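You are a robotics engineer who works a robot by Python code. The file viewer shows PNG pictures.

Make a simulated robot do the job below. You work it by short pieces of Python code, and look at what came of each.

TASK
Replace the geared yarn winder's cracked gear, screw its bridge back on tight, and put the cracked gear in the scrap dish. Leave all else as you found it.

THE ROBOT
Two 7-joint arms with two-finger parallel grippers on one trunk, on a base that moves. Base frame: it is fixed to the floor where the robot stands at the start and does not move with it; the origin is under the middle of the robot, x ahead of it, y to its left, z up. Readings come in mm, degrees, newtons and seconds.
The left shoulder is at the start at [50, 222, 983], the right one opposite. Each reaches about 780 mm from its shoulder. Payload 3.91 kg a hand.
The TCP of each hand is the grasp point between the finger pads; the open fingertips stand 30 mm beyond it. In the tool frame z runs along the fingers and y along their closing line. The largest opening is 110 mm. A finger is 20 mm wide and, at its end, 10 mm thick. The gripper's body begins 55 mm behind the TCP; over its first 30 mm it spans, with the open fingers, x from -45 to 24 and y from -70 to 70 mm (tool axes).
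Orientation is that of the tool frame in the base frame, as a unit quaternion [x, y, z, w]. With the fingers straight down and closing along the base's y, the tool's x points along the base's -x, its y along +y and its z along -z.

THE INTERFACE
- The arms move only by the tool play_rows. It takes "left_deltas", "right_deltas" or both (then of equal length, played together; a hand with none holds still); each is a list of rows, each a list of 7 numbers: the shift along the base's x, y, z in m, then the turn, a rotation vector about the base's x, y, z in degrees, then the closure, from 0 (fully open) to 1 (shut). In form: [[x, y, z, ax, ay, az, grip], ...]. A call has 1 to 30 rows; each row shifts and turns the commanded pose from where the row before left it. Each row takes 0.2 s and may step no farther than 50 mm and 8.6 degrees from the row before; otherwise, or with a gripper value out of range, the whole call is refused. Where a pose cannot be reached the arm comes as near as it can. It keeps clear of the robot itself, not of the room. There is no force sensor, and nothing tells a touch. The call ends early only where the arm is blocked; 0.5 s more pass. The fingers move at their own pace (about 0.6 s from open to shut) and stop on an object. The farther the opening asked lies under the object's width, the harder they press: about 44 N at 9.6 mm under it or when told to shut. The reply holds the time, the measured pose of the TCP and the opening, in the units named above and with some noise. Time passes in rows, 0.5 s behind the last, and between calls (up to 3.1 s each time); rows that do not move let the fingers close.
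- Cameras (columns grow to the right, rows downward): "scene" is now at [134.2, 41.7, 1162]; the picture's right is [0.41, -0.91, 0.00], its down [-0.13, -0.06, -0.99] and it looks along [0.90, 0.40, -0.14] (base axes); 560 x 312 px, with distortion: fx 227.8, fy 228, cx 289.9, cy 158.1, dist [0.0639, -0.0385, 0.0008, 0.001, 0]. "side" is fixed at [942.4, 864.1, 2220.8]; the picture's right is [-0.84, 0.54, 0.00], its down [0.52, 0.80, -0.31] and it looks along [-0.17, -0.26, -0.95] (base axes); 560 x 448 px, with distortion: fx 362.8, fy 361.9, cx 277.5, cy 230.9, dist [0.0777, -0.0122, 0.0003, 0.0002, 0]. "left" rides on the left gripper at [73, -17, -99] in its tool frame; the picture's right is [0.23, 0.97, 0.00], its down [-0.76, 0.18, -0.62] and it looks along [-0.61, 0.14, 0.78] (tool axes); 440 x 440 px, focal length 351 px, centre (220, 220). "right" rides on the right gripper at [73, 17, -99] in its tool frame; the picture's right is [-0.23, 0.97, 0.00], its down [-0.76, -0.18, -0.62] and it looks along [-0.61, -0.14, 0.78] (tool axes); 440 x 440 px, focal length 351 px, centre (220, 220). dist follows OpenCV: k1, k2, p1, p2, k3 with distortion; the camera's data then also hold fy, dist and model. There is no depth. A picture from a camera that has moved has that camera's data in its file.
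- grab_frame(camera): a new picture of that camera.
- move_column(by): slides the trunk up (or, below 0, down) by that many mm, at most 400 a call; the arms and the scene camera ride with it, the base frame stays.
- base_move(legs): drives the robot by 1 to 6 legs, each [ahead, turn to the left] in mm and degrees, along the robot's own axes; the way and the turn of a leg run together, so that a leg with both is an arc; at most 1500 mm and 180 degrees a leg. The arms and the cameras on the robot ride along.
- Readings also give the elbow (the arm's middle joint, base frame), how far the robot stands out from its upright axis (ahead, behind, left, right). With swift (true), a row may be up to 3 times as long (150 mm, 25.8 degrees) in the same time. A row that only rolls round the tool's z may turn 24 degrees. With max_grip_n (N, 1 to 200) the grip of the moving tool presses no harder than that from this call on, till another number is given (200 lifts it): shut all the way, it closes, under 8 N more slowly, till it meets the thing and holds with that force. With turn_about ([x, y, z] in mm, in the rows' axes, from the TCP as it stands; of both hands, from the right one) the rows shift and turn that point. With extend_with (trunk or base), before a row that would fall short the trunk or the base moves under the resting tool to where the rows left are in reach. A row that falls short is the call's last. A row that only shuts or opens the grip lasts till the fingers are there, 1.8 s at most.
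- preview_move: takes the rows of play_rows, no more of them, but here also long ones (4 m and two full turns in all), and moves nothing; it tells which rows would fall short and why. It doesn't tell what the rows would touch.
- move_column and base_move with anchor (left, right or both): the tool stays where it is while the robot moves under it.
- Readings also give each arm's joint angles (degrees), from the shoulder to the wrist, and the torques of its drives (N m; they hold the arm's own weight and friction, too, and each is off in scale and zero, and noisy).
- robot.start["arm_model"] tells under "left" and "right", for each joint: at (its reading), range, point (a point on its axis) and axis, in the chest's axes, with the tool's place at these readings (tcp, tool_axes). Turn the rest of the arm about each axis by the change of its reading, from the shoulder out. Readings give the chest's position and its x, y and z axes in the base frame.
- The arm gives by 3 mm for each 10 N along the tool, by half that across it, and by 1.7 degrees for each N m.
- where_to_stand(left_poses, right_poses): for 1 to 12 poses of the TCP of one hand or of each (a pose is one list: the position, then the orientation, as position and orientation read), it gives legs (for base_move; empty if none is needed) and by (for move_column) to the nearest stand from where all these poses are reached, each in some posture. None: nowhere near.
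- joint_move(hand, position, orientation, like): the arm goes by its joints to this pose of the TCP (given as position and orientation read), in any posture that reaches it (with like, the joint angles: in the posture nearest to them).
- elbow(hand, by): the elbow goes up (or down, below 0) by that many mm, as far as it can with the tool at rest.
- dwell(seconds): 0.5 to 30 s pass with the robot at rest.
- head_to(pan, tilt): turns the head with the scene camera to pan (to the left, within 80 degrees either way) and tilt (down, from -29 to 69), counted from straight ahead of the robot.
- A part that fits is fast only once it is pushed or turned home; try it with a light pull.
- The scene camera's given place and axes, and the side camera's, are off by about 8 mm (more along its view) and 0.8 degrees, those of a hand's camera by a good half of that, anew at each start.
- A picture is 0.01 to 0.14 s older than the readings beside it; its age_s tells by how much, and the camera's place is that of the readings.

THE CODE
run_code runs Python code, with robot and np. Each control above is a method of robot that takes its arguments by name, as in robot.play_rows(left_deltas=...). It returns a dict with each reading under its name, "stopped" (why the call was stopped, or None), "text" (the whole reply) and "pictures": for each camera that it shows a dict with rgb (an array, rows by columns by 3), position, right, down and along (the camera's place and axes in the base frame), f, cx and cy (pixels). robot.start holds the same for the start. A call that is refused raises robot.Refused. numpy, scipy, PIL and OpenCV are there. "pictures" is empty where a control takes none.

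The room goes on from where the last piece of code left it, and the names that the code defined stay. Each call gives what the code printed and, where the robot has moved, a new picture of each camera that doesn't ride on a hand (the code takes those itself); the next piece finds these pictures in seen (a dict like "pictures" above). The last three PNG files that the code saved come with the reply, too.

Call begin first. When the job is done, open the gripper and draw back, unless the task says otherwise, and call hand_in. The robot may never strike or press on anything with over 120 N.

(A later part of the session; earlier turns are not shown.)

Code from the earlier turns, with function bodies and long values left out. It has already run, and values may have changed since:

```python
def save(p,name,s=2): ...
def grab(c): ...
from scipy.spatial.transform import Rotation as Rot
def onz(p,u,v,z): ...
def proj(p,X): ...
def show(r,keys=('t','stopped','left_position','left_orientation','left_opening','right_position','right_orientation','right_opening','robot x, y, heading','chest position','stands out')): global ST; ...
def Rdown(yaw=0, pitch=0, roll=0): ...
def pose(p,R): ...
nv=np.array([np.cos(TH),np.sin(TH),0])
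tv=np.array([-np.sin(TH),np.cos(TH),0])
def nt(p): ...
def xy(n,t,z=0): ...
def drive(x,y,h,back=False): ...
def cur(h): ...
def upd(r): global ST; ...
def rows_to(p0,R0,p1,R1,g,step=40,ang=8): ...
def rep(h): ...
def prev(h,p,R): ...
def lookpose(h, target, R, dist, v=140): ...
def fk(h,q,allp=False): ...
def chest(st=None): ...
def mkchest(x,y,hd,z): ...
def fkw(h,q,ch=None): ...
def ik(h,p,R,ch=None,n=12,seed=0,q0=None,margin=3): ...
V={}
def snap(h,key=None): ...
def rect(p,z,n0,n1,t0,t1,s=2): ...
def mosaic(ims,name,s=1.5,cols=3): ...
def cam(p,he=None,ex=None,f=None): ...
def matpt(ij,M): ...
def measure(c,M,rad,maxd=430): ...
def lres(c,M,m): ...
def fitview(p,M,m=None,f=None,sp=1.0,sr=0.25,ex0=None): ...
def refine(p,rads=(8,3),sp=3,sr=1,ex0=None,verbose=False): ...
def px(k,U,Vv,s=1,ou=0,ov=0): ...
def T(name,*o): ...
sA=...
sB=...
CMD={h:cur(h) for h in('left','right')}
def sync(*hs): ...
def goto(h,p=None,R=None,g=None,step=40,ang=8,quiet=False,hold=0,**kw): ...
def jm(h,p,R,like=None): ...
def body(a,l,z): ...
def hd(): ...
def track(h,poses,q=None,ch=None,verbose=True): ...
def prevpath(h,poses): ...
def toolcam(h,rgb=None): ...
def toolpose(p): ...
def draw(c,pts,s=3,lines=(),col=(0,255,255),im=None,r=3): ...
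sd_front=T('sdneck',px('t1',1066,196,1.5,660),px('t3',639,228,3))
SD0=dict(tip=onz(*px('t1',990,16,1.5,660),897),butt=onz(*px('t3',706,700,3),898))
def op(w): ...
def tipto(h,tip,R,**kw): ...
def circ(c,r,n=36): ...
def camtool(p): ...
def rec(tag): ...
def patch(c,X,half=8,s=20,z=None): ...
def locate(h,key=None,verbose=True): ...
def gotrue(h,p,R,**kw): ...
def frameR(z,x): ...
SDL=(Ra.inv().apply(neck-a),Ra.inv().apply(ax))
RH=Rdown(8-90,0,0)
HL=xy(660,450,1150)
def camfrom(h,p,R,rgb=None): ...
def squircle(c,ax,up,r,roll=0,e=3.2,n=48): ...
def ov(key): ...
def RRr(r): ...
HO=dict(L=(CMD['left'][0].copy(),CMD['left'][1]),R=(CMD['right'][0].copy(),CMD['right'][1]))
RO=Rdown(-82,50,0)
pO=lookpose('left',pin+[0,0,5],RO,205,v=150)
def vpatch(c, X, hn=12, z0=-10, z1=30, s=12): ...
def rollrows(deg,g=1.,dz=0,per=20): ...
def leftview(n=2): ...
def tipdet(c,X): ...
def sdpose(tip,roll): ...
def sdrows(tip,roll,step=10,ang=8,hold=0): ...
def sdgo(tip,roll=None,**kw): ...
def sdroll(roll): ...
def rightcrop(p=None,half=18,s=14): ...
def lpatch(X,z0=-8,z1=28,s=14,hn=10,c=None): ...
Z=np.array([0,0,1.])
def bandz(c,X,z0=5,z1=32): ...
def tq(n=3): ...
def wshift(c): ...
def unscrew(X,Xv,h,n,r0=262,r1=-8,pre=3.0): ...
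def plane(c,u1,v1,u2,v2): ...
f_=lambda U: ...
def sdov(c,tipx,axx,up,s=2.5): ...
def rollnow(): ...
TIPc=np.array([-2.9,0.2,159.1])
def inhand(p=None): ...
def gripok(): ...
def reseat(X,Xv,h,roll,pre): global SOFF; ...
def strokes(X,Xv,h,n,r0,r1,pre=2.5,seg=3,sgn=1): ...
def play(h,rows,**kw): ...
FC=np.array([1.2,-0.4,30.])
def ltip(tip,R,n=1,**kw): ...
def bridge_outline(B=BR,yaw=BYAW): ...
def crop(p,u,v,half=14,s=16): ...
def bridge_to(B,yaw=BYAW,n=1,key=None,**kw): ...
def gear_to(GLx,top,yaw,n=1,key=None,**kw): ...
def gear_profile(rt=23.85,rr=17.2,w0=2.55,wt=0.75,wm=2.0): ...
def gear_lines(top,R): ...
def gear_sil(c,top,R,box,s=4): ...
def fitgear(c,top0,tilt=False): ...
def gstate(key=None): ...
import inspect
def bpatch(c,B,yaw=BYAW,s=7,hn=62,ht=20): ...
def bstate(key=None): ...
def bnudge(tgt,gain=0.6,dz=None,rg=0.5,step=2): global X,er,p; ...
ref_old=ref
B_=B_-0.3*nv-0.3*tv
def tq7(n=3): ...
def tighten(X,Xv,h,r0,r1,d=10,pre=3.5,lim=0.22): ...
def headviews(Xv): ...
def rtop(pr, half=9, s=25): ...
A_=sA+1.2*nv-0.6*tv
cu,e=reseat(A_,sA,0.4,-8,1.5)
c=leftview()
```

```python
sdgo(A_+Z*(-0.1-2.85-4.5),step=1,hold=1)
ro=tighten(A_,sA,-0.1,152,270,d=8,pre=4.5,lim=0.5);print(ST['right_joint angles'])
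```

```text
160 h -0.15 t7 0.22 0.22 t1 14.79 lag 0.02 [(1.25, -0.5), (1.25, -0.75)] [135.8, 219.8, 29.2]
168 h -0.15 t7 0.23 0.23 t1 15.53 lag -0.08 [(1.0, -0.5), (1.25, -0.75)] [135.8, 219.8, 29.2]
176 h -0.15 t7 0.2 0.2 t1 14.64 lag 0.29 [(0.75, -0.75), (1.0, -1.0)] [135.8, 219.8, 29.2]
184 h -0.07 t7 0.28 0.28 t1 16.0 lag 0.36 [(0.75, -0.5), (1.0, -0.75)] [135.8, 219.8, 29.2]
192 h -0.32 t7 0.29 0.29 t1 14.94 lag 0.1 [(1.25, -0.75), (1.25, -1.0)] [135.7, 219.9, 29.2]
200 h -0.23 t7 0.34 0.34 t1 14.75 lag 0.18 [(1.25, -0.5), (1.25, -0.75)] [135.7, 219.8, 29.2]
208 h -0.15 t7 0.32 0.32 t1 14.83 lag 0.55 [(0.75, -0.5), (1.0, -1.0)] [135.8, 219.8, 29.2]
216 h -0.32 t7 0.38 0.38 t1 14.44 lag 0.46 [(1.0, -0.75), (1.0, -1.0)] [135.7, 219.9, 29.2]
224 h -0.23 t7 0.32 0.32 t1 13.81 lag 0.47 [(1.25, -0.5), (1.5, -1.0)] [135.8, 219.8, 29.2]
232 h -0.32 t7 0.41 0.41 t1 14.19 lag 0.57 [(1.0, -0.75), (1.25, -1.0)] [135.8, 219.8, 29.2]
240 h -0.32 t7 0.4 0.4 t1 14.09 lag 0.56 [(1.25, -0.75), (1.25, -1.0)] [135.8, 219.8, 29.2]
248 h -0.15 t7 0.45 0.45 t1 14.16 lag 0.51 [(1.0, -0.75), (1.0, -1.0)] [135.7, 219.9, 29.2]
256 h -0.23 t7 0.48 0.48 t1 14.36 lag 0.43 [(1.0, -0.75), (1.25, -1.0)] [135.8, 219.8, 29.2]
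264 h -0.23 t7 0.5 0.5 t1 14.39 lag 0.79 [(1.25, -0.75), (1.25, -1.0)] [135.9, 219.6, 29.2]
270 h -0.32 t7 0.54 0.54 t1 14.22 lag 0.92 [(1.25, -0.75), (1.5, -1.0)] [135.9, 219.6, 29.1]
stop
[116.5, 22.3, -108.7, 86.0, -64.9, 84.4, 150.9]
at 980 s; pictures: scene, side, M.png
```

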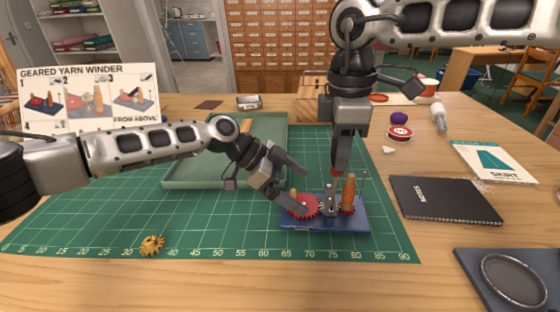

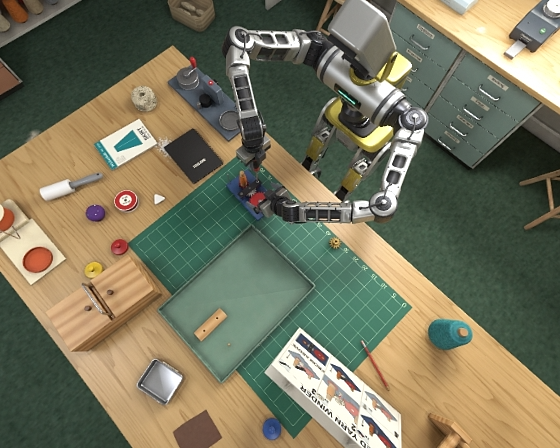

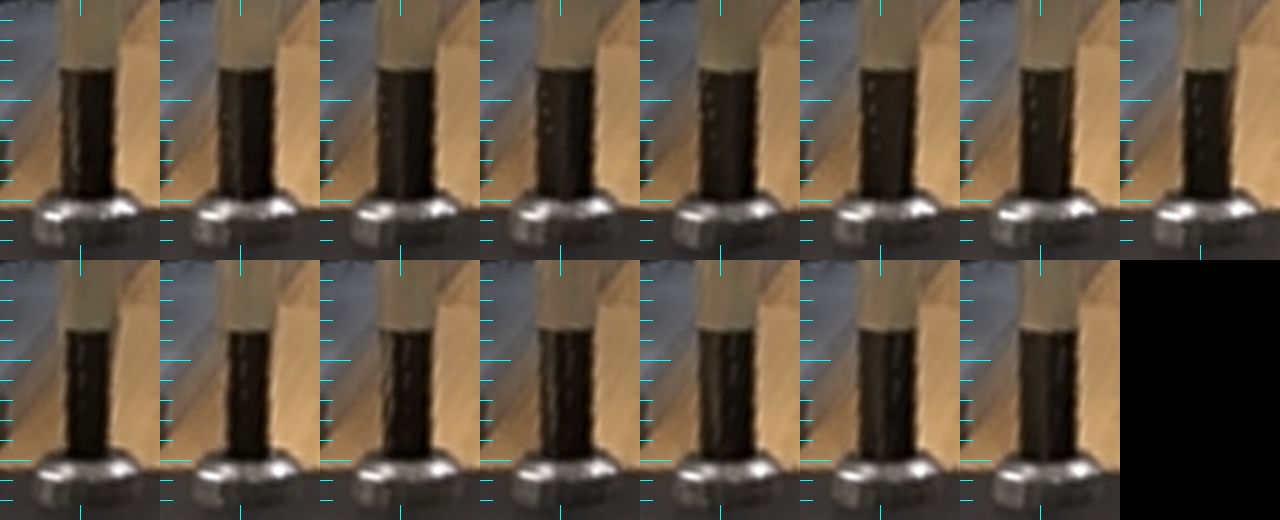

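```python
sdgo(A_+Z*(-0.1-2.85-4.5),265,ang=3);print(ST['right_joint torques'])
sdgo(A_+Z*(8),step=2,hold=1);print(gripok())
sdgo(A_+Z*40,step=8)
sdgo(xy(660,200,1020),step=12)
sdgo(xy(640,80,1030),step=20,hold=1)
c=leftview(4)
save(np.vstack([np.hstack([lpatch(X_,z0=-12,z1=8,s=18,hn=14,c=cc) for X_ in(sA,sB)]) for cc in(c,ref_old)]),'M',1)
save(c['rgb'],'L',2)
print(HO,HL,RH.as_matrix(),SDL)
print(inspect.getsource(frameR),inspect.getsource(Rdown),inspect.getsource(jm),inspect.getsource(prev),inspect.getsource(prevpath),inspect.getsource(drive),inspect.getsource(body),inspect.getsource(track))
```

```text
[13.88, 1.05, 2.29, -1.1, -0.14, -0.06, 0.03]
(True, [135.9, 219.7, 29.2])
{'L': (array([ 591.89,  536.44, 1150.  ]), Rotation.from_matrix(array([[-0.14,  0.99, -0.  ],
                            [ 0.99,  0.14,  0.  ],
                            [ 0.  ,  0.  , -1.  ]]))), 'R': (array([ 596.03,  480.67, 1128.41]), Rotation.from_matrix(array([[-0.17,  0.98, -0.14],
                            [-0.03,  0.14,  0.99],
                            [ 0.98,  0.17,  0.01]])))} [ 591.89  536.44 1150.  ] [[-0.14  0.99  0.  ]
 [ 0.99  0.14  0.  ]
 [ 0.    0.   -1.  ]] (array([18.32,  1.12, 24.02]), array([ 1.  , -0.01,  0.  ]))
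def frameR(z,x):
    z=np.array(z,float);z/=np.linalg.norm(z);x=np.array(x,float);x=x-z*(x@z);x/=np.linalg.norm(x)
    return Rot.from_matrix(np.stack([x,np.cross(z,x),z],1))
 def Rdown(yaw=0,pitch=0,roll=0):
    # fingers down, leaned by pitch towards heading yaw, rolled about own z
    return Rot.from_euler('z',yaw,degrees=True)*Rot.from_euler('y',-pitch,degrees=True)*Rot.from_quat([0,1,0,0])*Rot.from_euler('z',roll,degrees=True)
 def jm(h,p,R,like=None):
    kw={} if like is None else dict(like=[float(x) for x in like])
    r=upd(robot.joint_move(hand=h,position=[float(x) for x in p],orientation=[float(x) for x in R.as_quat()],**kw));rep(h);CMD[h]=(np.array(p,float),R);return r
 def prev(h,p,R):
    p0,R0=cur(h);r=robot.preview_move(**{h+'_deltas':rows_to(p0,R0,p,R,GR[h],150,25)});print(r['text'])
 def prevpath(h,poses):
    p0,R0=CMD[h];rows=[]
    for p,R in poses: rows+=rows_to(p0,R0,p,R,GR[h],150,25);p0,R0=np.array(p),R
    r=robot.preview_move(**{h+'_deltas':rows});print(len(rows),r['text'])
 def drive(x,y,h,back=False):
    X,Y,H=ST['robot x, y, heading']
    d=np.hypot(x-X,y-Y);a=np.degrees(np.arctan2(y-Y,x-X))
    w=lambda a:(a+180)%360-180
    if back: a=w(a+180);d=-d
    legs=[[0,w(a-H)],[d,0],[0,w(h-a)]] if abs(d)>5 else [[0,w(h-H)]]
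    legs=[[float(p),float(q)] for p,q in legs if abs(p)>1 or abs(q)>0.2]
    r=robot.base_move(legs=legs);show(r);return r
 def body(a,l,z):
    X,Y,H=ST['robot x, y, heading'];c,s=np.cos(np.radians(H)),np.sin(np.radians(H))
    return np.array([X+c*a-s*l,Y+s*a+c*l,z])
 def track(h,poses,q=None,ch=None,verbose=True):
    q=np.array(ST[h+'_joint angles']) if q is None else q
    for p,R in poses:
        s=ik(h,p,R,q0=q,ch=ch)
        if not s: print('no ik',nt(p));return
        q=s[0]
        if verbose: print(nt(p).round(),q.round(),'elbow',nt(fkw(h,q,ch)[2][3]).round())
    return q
at 987 s; pictures: scene, side, M.png, L.png
```

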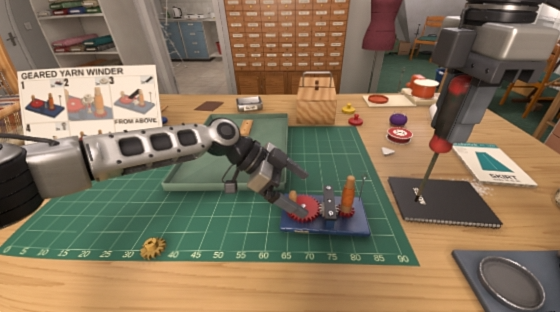

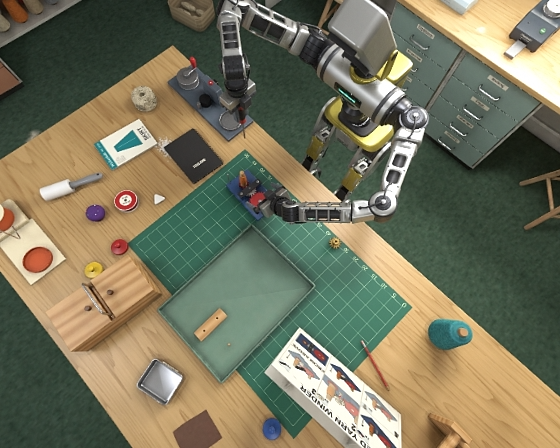

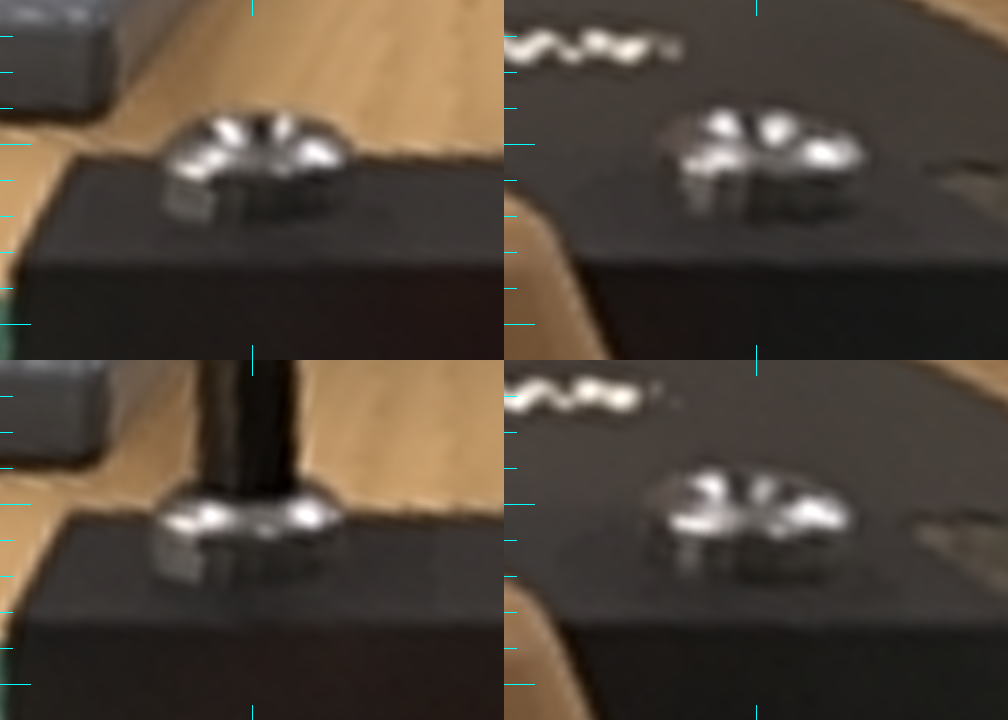

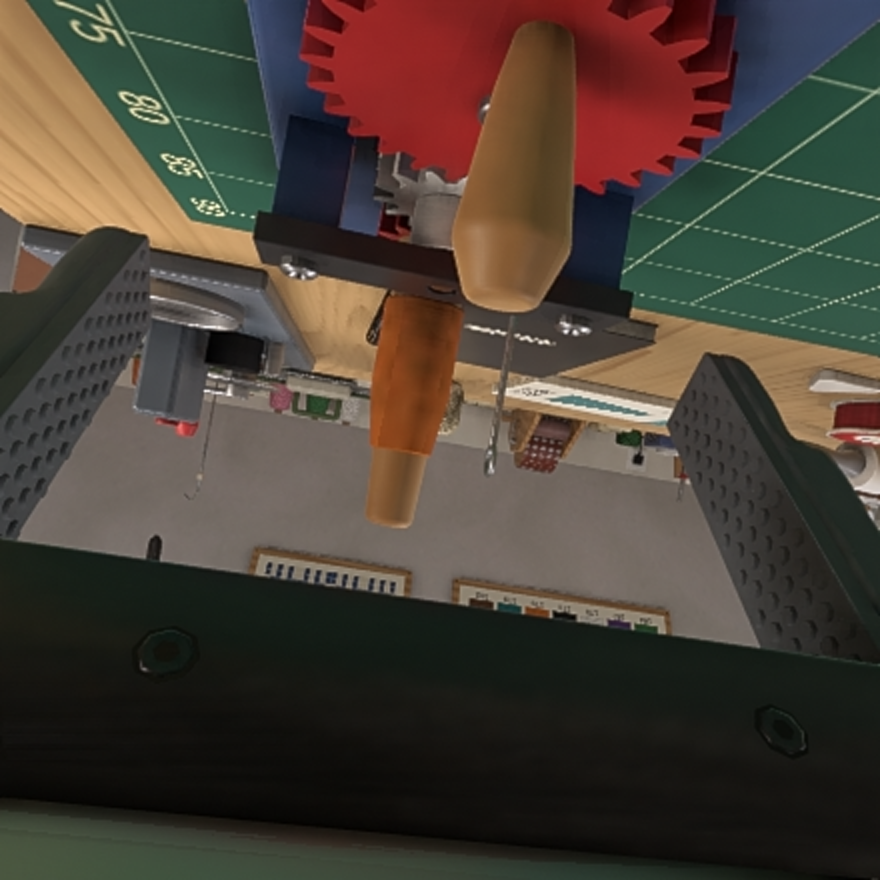

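```python
goto('left',pO+tv*30+Z*30,RO,step=10,quiet=True)
goto('left',pO+tv*80+Z*100,Rdown(-82,30,0),step=20,quiet=True)
goto('left',xy(660,470,1230),RH,step=30,hold=1)
print(SD0, sd_front)
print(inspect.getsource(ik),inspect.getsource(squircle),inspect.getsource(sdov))
RHO=frameR(tv,Z);pHO=xy(660,400,1126)
from scipy.spatial.transform import Slerp
p0,R0=sdpose(xy(640,80,1030),90)
sl=Slerp([0,1],Rot.concatenate([R0,RHO]))
poses=[sdpose(xy(640,80,1030),r_) for r_ in(220,180,135,90)]+[(p0+(xy(660,250,1150)-p0)*u,sl(u)) for u in(.25,.5,.75,1)]+[(pHO,RHO)]
track('right',poses);prevpath('right',poses)
```

```text
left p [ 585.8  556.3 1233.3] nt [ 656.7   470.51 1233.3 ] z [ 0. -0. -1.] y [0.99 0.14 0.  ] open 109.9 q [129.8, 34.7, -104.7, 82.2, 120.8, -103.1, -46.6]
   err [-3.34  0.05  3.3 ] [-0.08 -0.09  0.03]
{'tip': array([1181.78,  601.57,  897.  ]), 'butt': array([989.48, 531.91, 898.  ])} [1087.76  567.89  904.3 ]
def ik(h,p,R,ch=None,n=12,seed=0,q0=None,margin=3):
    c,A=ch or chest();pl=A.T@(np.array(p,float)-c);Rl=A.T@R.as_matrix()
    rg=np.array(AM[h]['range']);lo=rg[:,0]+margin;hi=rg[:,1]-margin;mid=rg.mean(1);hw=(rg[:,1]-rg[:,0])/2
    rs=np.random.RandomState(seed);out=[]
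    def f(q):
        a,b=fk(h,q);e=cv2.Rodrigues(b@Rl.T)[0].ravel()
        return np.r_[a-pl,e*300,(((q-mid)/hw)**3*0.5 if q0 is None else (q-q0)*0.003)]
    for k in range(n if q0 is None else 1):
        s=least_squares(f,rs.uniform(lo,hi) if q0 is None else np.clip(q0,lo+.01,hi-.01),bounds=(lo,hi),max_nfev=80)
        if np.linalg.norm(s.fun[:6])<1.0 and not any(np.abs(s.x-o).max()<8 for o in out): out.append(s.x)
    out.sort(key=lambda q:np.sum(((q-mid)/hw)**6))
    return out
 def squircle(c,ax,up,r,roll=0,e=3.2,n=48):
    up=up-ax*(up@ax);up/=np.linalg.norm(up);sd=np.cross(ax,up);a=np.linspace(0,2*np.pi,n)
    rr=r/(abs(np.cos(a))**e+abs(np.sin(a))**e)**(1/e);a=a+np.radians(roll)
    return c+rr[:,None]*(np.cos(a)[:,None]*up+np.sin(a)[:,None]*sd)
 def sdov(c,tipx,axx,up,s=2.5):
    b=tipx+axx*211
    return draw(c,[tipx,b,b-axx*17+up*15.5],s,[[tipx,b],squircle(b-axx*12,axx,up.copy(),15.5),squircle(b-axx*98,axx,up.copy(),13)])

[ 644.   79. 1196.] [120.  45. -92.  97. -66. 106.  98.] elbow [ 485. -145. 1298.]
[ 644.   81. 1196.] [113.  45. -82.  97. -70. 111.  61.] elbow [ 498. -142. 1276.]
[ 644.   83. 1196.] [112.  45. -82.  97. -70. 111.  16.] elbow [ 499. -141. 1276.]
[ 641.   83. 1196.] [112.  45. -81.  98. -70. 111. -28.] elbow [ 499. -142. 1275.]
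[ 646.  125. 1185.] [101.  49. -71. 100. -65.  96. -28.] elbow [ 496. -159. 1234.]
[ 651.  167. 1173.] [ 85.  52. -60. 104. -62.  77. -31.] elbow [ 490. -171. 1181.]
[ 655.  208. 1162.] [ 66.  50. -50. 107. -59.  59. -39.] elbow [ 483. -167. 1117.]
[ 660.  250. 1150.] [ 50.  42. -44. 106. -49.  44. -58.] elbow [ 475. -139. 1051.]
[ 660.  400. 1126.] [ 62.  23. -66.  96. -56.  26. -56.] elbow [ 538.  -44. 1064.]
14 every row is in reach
at 992 s; pictures: scene, side
```

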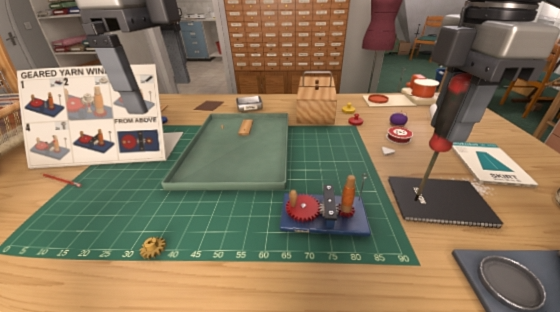

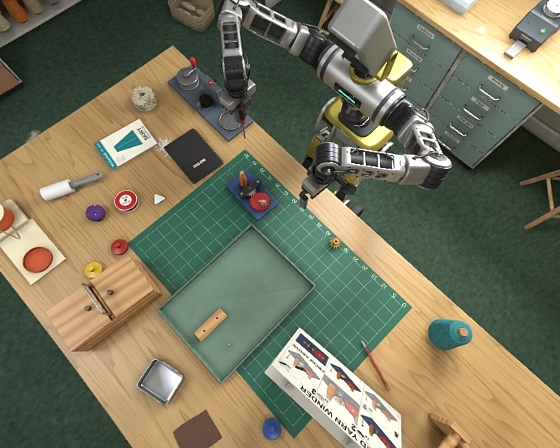

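```python
sdgo(xy(640,110,1050),step=20);sdroll(90)
p0,R0=CMD['right']
sl=Slerp([0,1],Rot.concatenate([R0,RHO]))
poses=[(p0+(xy(660,290,1185)-p0)*u,sl(u)) for u in(.25,.5,.75,1)]
goto('left',xy(660,500,1265),RH,step=30,quiet=True)
for p_,R_ in poses:
    goto('right',p_,R_,step=25,ang=6,quiet=True);print(nt(np.array(ST['right_elbow'])) if 'right_elbow' in ST else [k for k in ST],gripok())
goto('right',xy(660,390,1140),RHO,step=20,hold=2);print(gripok())
pl=snap('left','ho0');save(pl['rgb'],'L',2)
```

```text
[ 492.89 -144.72 1279.7 ] (True, [135.8, 219.7, 29.2])
[ 492.47 -163.03 1237.3 ] (True, [135.8, 219.7, 29.2])
[ 501.8  -163.42 1190.5 ] (True, [135.8, 219.7, 29.2])
[ 508.1  -135.52 1110.6 ] (True, [135.7, 219.6, 29.2])
right p [ 597.   477.1 1132.9] nt [ 656.91  390.52 1132.9 ] z [-0.14  0.99  0.  ] y [ 0.99  0.14 -0.01] open 29.2 q [68.0, 26.4, -71.9, 97.7, -44.0, 22.2, -62.4]
   err [-3.13  0.09 -7.1 ] [ 0.03  0.4  -0.04]
(True, [135.8, 219.7, 29.2])
at 1003 s; pictures: scene, side, L.png
```

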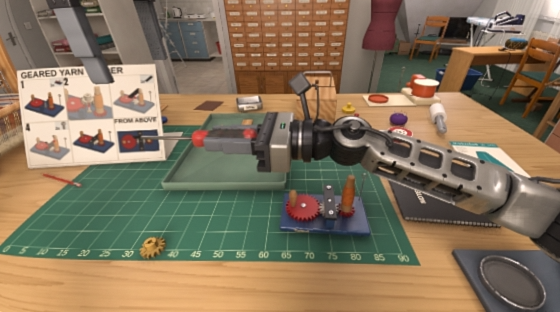

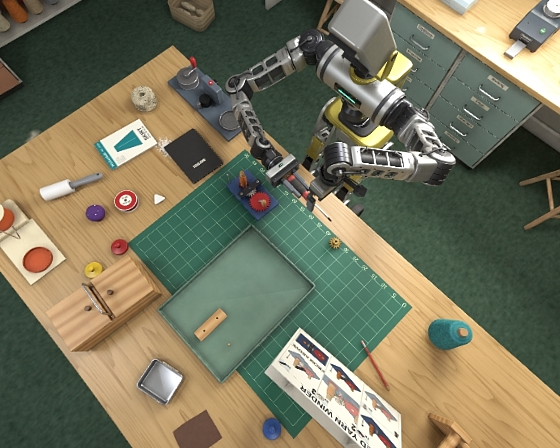

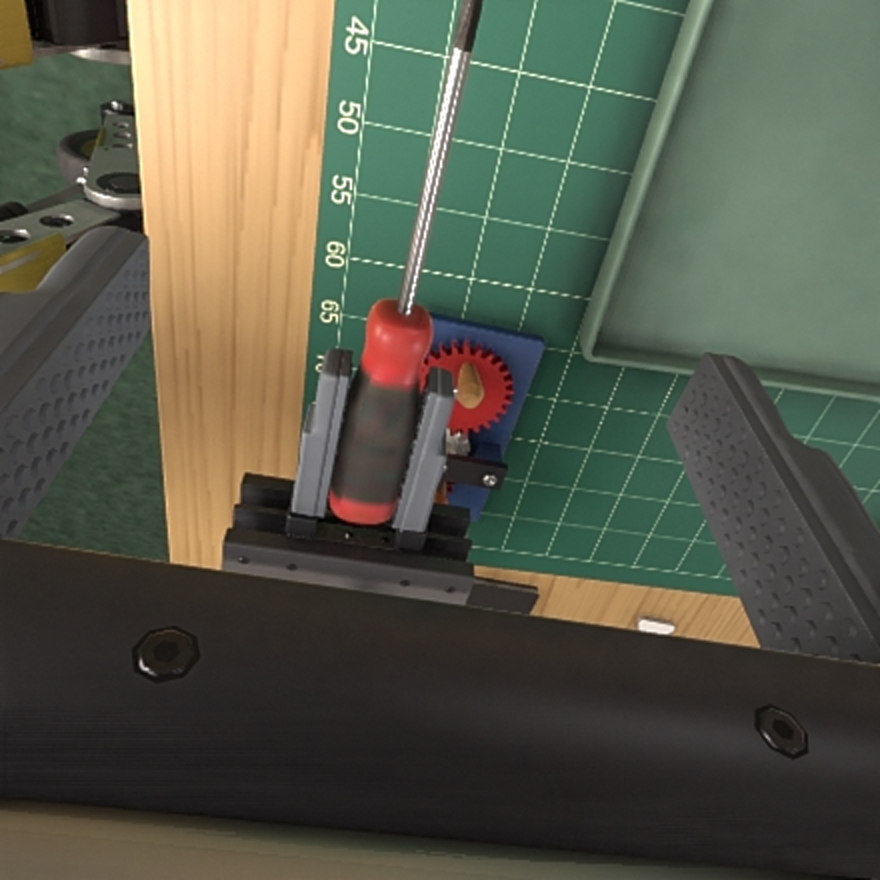

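```python
play('right',rollrows(90,per=12)+[[0,0,0,0,0,0,1.]]);rep('right');print(gripok())
RHL=Rdown(-82,25,0)
pr_,Rr_=cur('right')
def sd_axis():
    pr_,Rr_=cur('right');tip=pr_+Rr_.apply(TIPc);butt=pr_+Rr_.apply([-0.5,0,-52]);ax=(tip-butt)/np.linalg.norm(tip-butt);return tip,butt,ax
tip,butt,axs=sd_axis();GPt=tip-axs*145
print(nt(GPt),nt(axs))
zl=RHL.apply([0,0,1])
goto('left',GPt-zl*(20+75),RHL,g=op(60),step=20,hold=3)
def sdview(key=None,s=2):
    pl=snap('left',key);c=cam(pl);tip,butt,axs=sd_axis()
    return pl,draw(c,[tip,tip-axs*16,tip-axs*100,GPt],s,[[tip,butt]])
pl,im=sdview('ho1');save(im,'L',1)
pr=snap('right');save(pr['rgb'],'R',1.5)
```

```text
right p [ 599.   477.8 1133.5] nt [ 658.99  390.94 1133.5 ] z [-0.14  0.99  0.  ] y [-0.  0. -1.] open 29.2 q [79.4, 28.4, -86.3, 97.8, -9.0, 17.1, -0.3]
(True, [135.8, 219.5, 29.2])
[ 657.74  405.05 1133.47] [-0.01  1.    0.  ]
left p [ 589.7  530.7 1220.9] nt [ 657.05  444.61 1220.9 ] z [ 0.06 -0.42 -0.91] y [0.99 0.14 0.  ] open 64.5 q [122.7, 44.0, -99.1, 86.1, 131.6, -88.7, -47.9]
   err [-0.54 -0.66  1.33] [ 0.03 -0.12  0.09]
at 1007 s; pictures: scene, side, L.png, R.png
```

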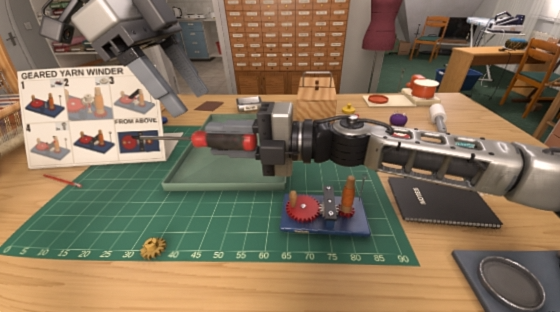

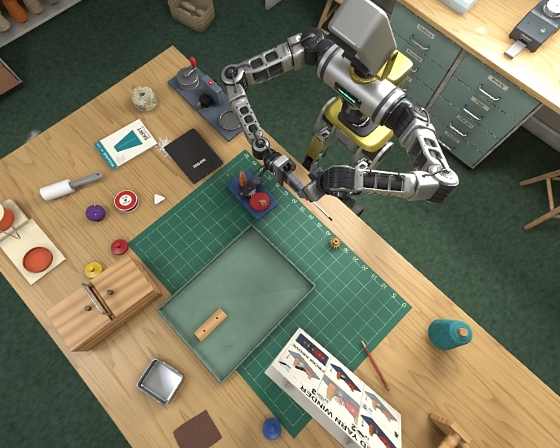

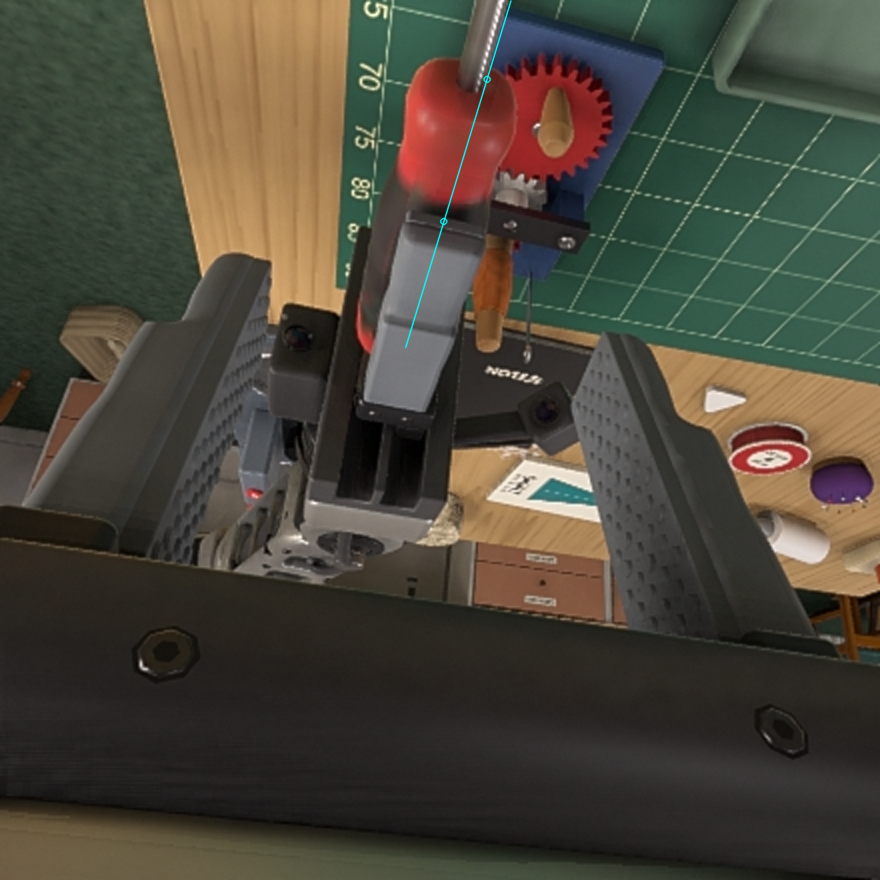

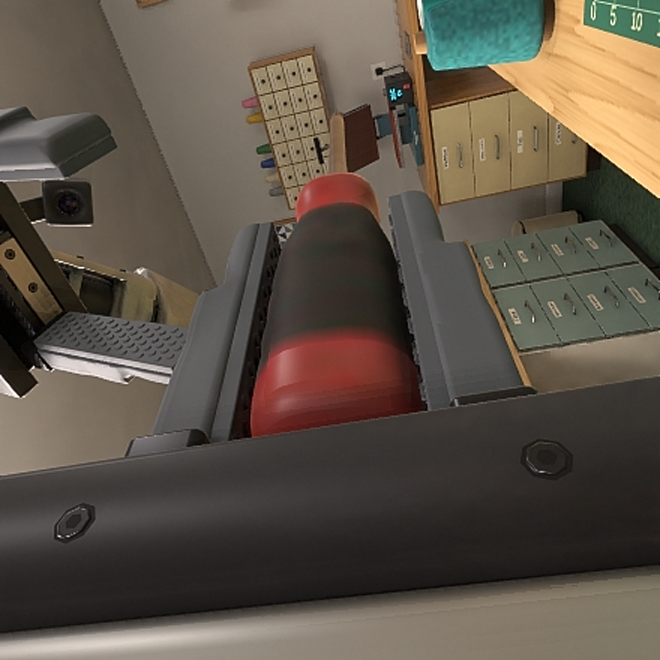

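```python
tip,butt,axs=sd_axis();GPt=tip-axs*122-2.6*nv
goto('left',GPt-zl*(20+35),RHL,step=15,hold=3)
pl,im=sdview('ho2');save(im,'L',1)
pr=snap('right');save(pr['rgb'],'R',1.5)
```

```text
left p [ 586.1  536.6 1183. ] nt [ 654.29  450.95 1183.  ] z [ 0.06 -0.42 -0.91] y [ 0.99  0.14 -0.  ] open 60.2 q [119.1, 47.4, -99.6, 91.2, 128.8, -84.9, -48.2]
   err [-0.61 -0.51  0.09] [-0.14  0.03  0.05]
at 1008 s; pictures: scene, side, L.png, R.png
```

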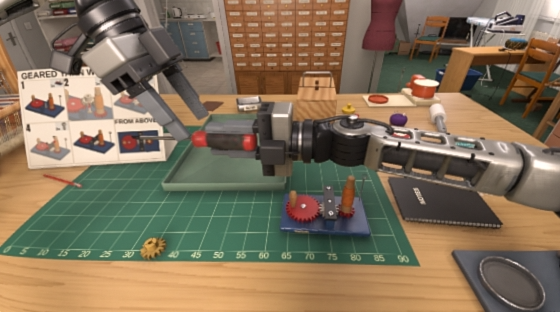

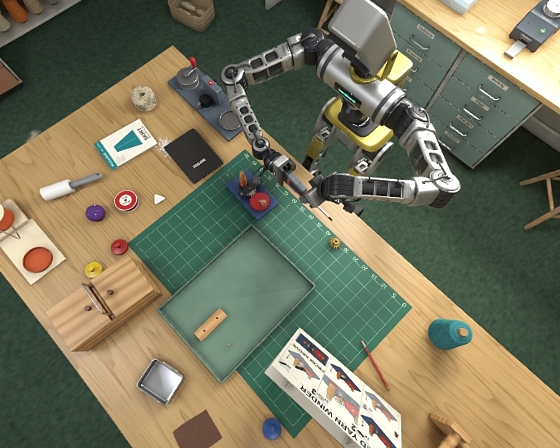

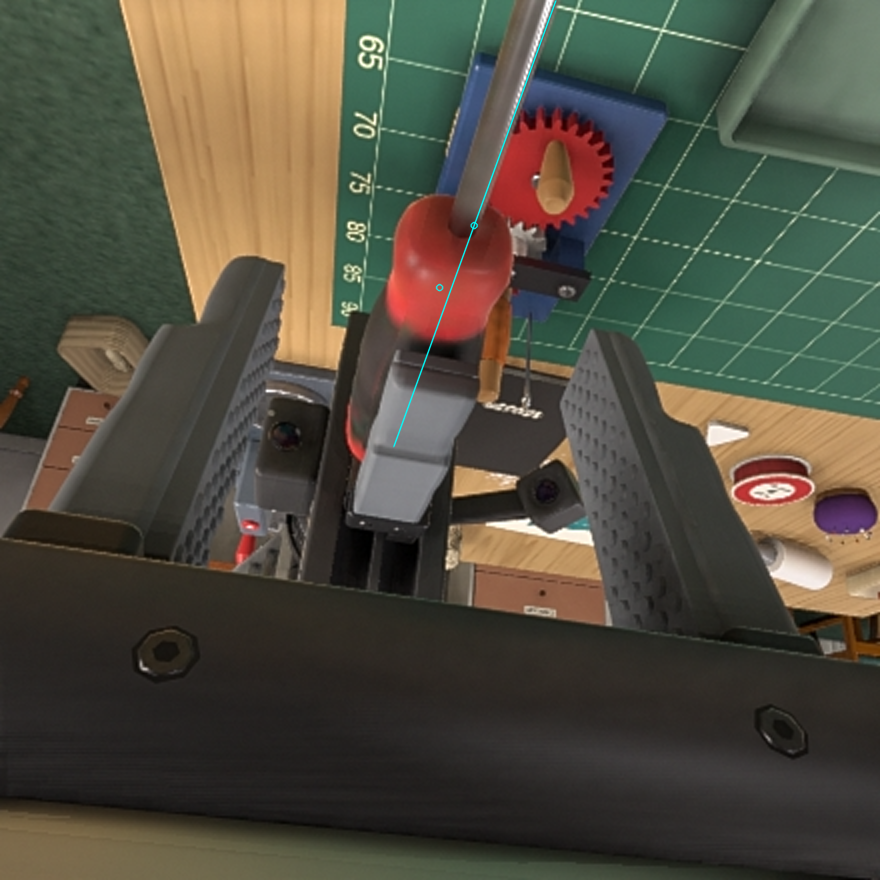

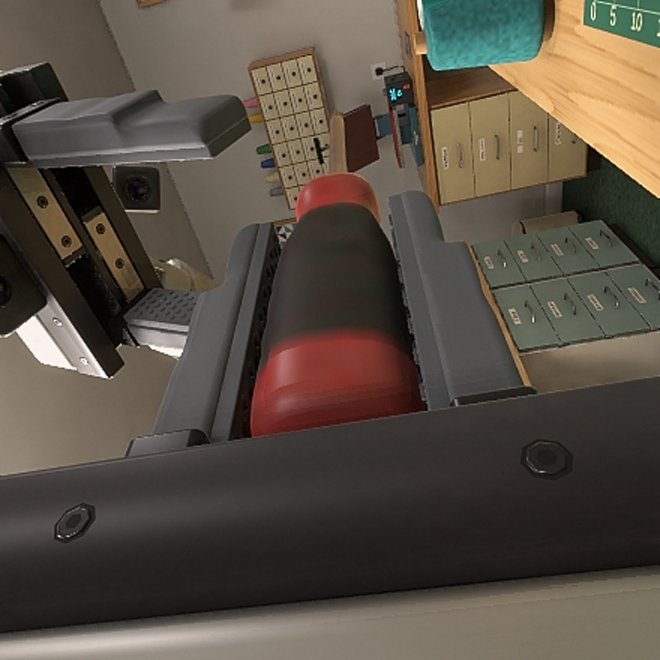

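```python
GPt=GPt+axs*2+0.6*nv
goto('left',GPt-zl*(20),RHL,g=op(44),step=7,hold=3)
pl,im=sdview('ho3');save(im,'L',1)
pr=snap('right');save(pr['rgb'],'R',1.5)
```

```text
left p [ 586.1  524.9 1150.8] nt [ 652.68  439.36 1150.8 ] z [ 0.06 -0.42 -0.91] y [ 0.99  0.14 -0.  ] open 44.5 q [117.8, 47.5, -102.3, 95.0, 127.6, -79.7, -47.5]
   err [-2.97  0.37 -0.39] [-0.14  0.03  0.05]
at 1010 s; pictures: scene, side, L.png, R.png
```

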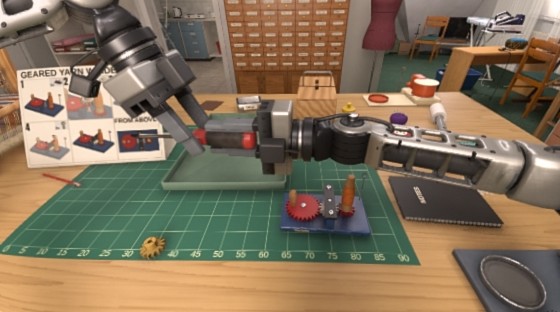

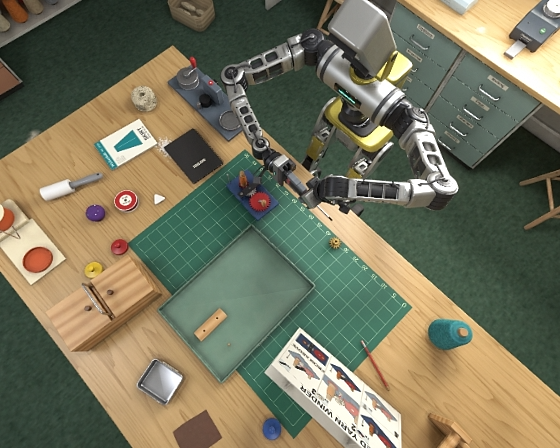

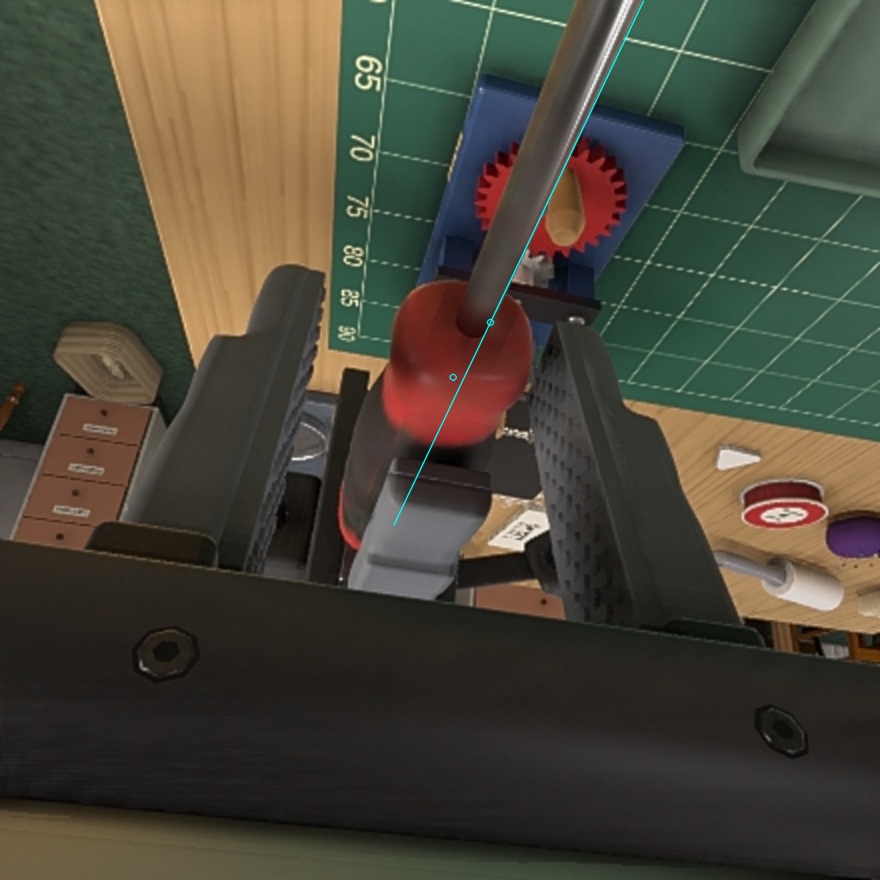

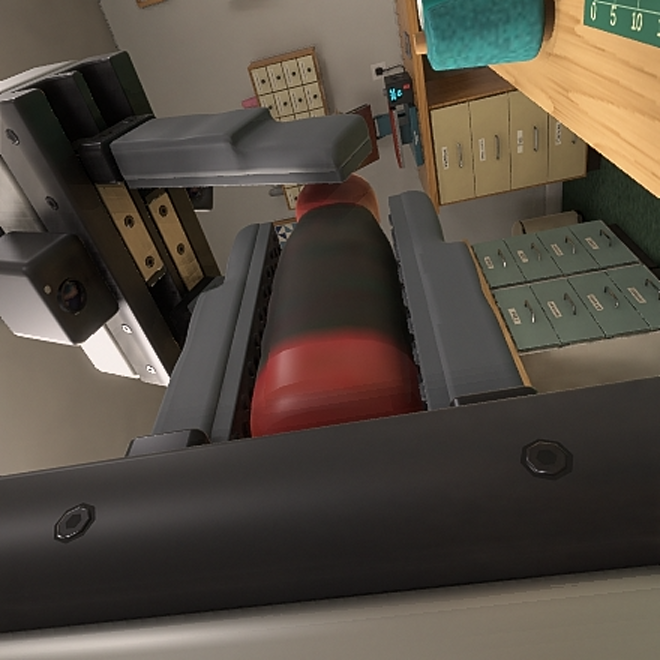

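```python
c=cam(V['ho3']);a,Ra=V['ho3']['tp'],V['ho3']['tR']
for uv in((478,322),(608,0)):
    X_=onz(c,uv[0]/2-.25,uv[1]/2-.25,1133.5);print(nt(X_),Ra.inv().apply(X_-a))
y_=Ra.inv().apply(onz(c,239,161,1133.5)-a)[1]
goto('left',CMD['left'][0]+nv*(y_-FC[1]),step=2,hold=2,quiet=True)
goto('left',g=op(30),hold=3,quiet=True)
pl,im=sdview('ho4');save(im,'L',1)
```

```text
[ 655.37  449.68 1133.5 ] [16.68  2.73 11.28]
[ 653.35  506.11 1133.5 ] [ 67.78   0.85 -12.69]
at 1012 s; pictures: scene, side, L.png
```

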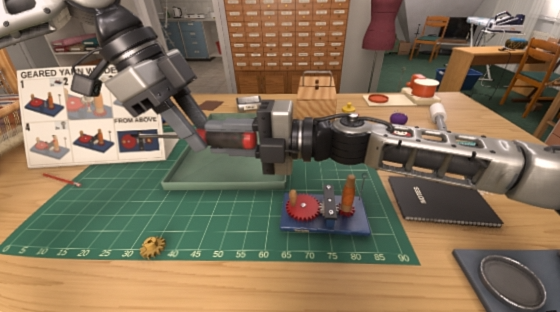

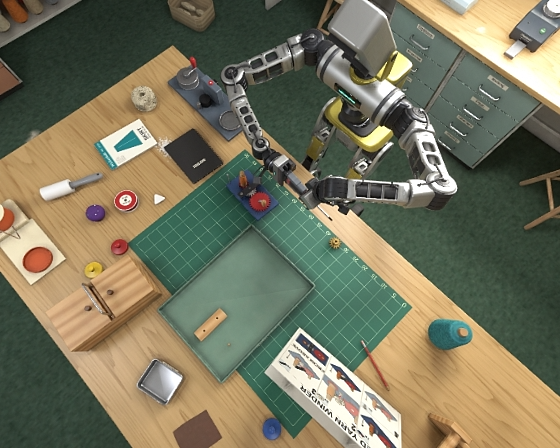

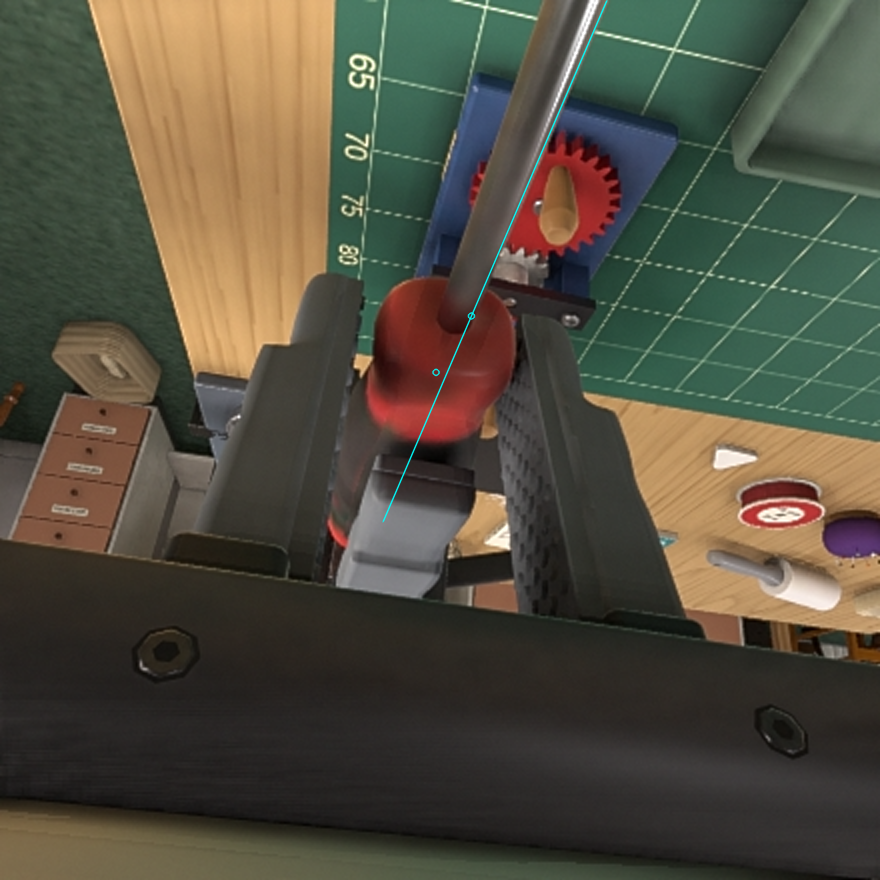

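```python
goto('left',g=1,hold=5,max_grip_n=200)
pl=snap('left','ho5');i0=pl['rgb']
goto('right',g=op(36),hold=5)
pl=snap('left','ho6');i1=pl['rgb'];print(ST['left_opening'])
save(np.hstack([i0,i1]),'L',1.6)
pr=snap('right');save(pr['rgb'],'R',1.5)
```

```text
left p [ 590.   527.  1150.2] nt [ 656.83  440.91 1150.2 ] z [ 0.06 -0.42 -0.91] y [ 0.99  0.14 -0.  ] open 25.6 q [117.5, 47.1, -102.3, 94.0, 127.5, -79.8, -47.9]
   err [-2.23  2.08 -0.94] [-0.14  0.03  0.05]
right p [ 599.4  477.9 1133.3] nt [ 659.4   390.98 1133.3 ] z [-0.14  0.99  0.  ] y [-0.01  0.   -1.  ] open 36.1 q [79.5, 28.4, -86.4, 97.7, -8.8, 17.4, -0.1]
   err [-0.74  0.93 -6.74] [ 0.06  0.33 -0.12]
25.6
at 1015 s; pictures: scene, side, L.png, R.png
```

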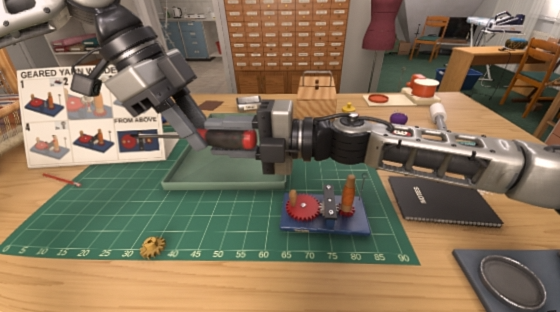

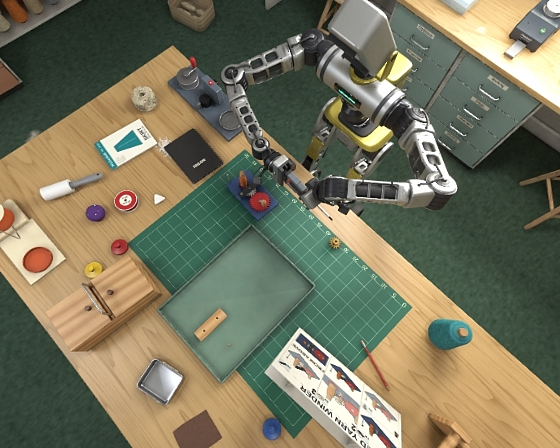

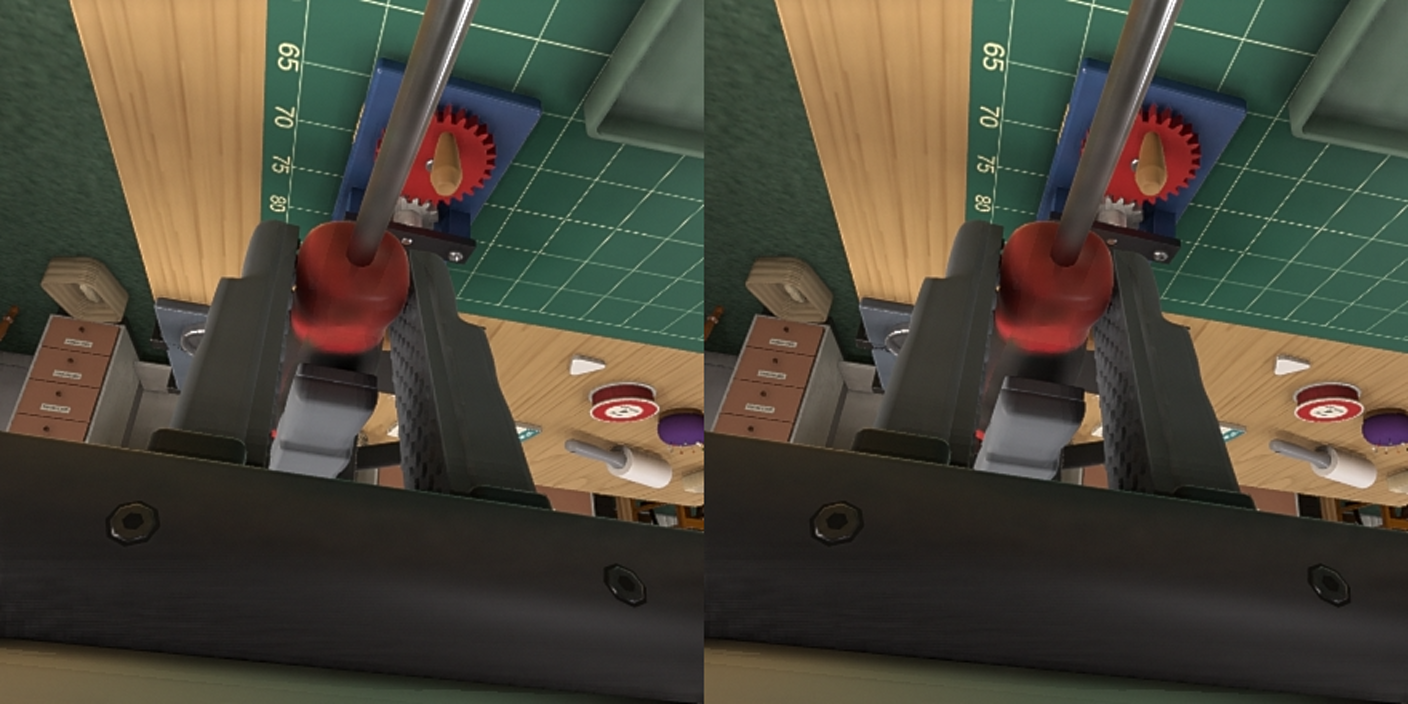

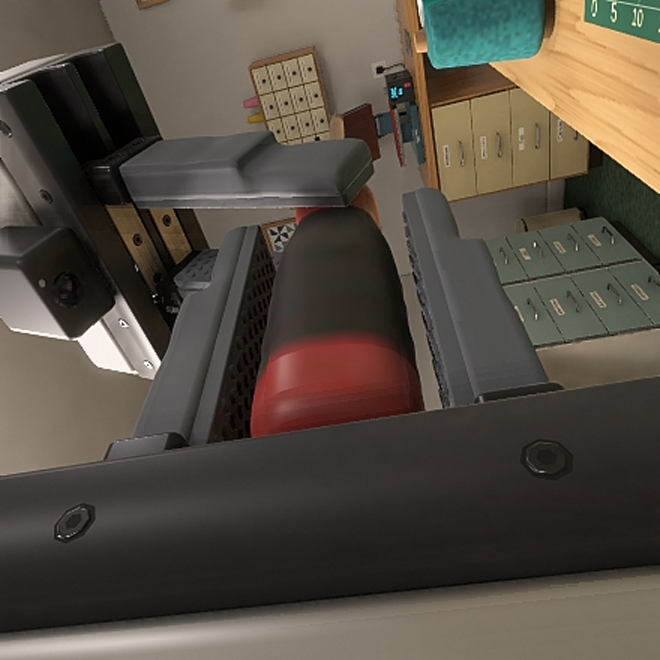

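```python
goto('right',g=op(46),hold=3,quiet=True)
upd(robot.dwell(seconds=5))
pr=snap('right');i0=pr['rgb'];pl=snap('left','ho7')
print(np.abs(pl['rgb'][0:220,180:320].astype(float)-V['ho6']['rgb'][0:220,180:320]).mean())
save(np.hstack([i0,pl['rgb']]),'R',1.5)
```

```text
2.671818181818182
at 1021 s; pictures: scene, side, R.png
```

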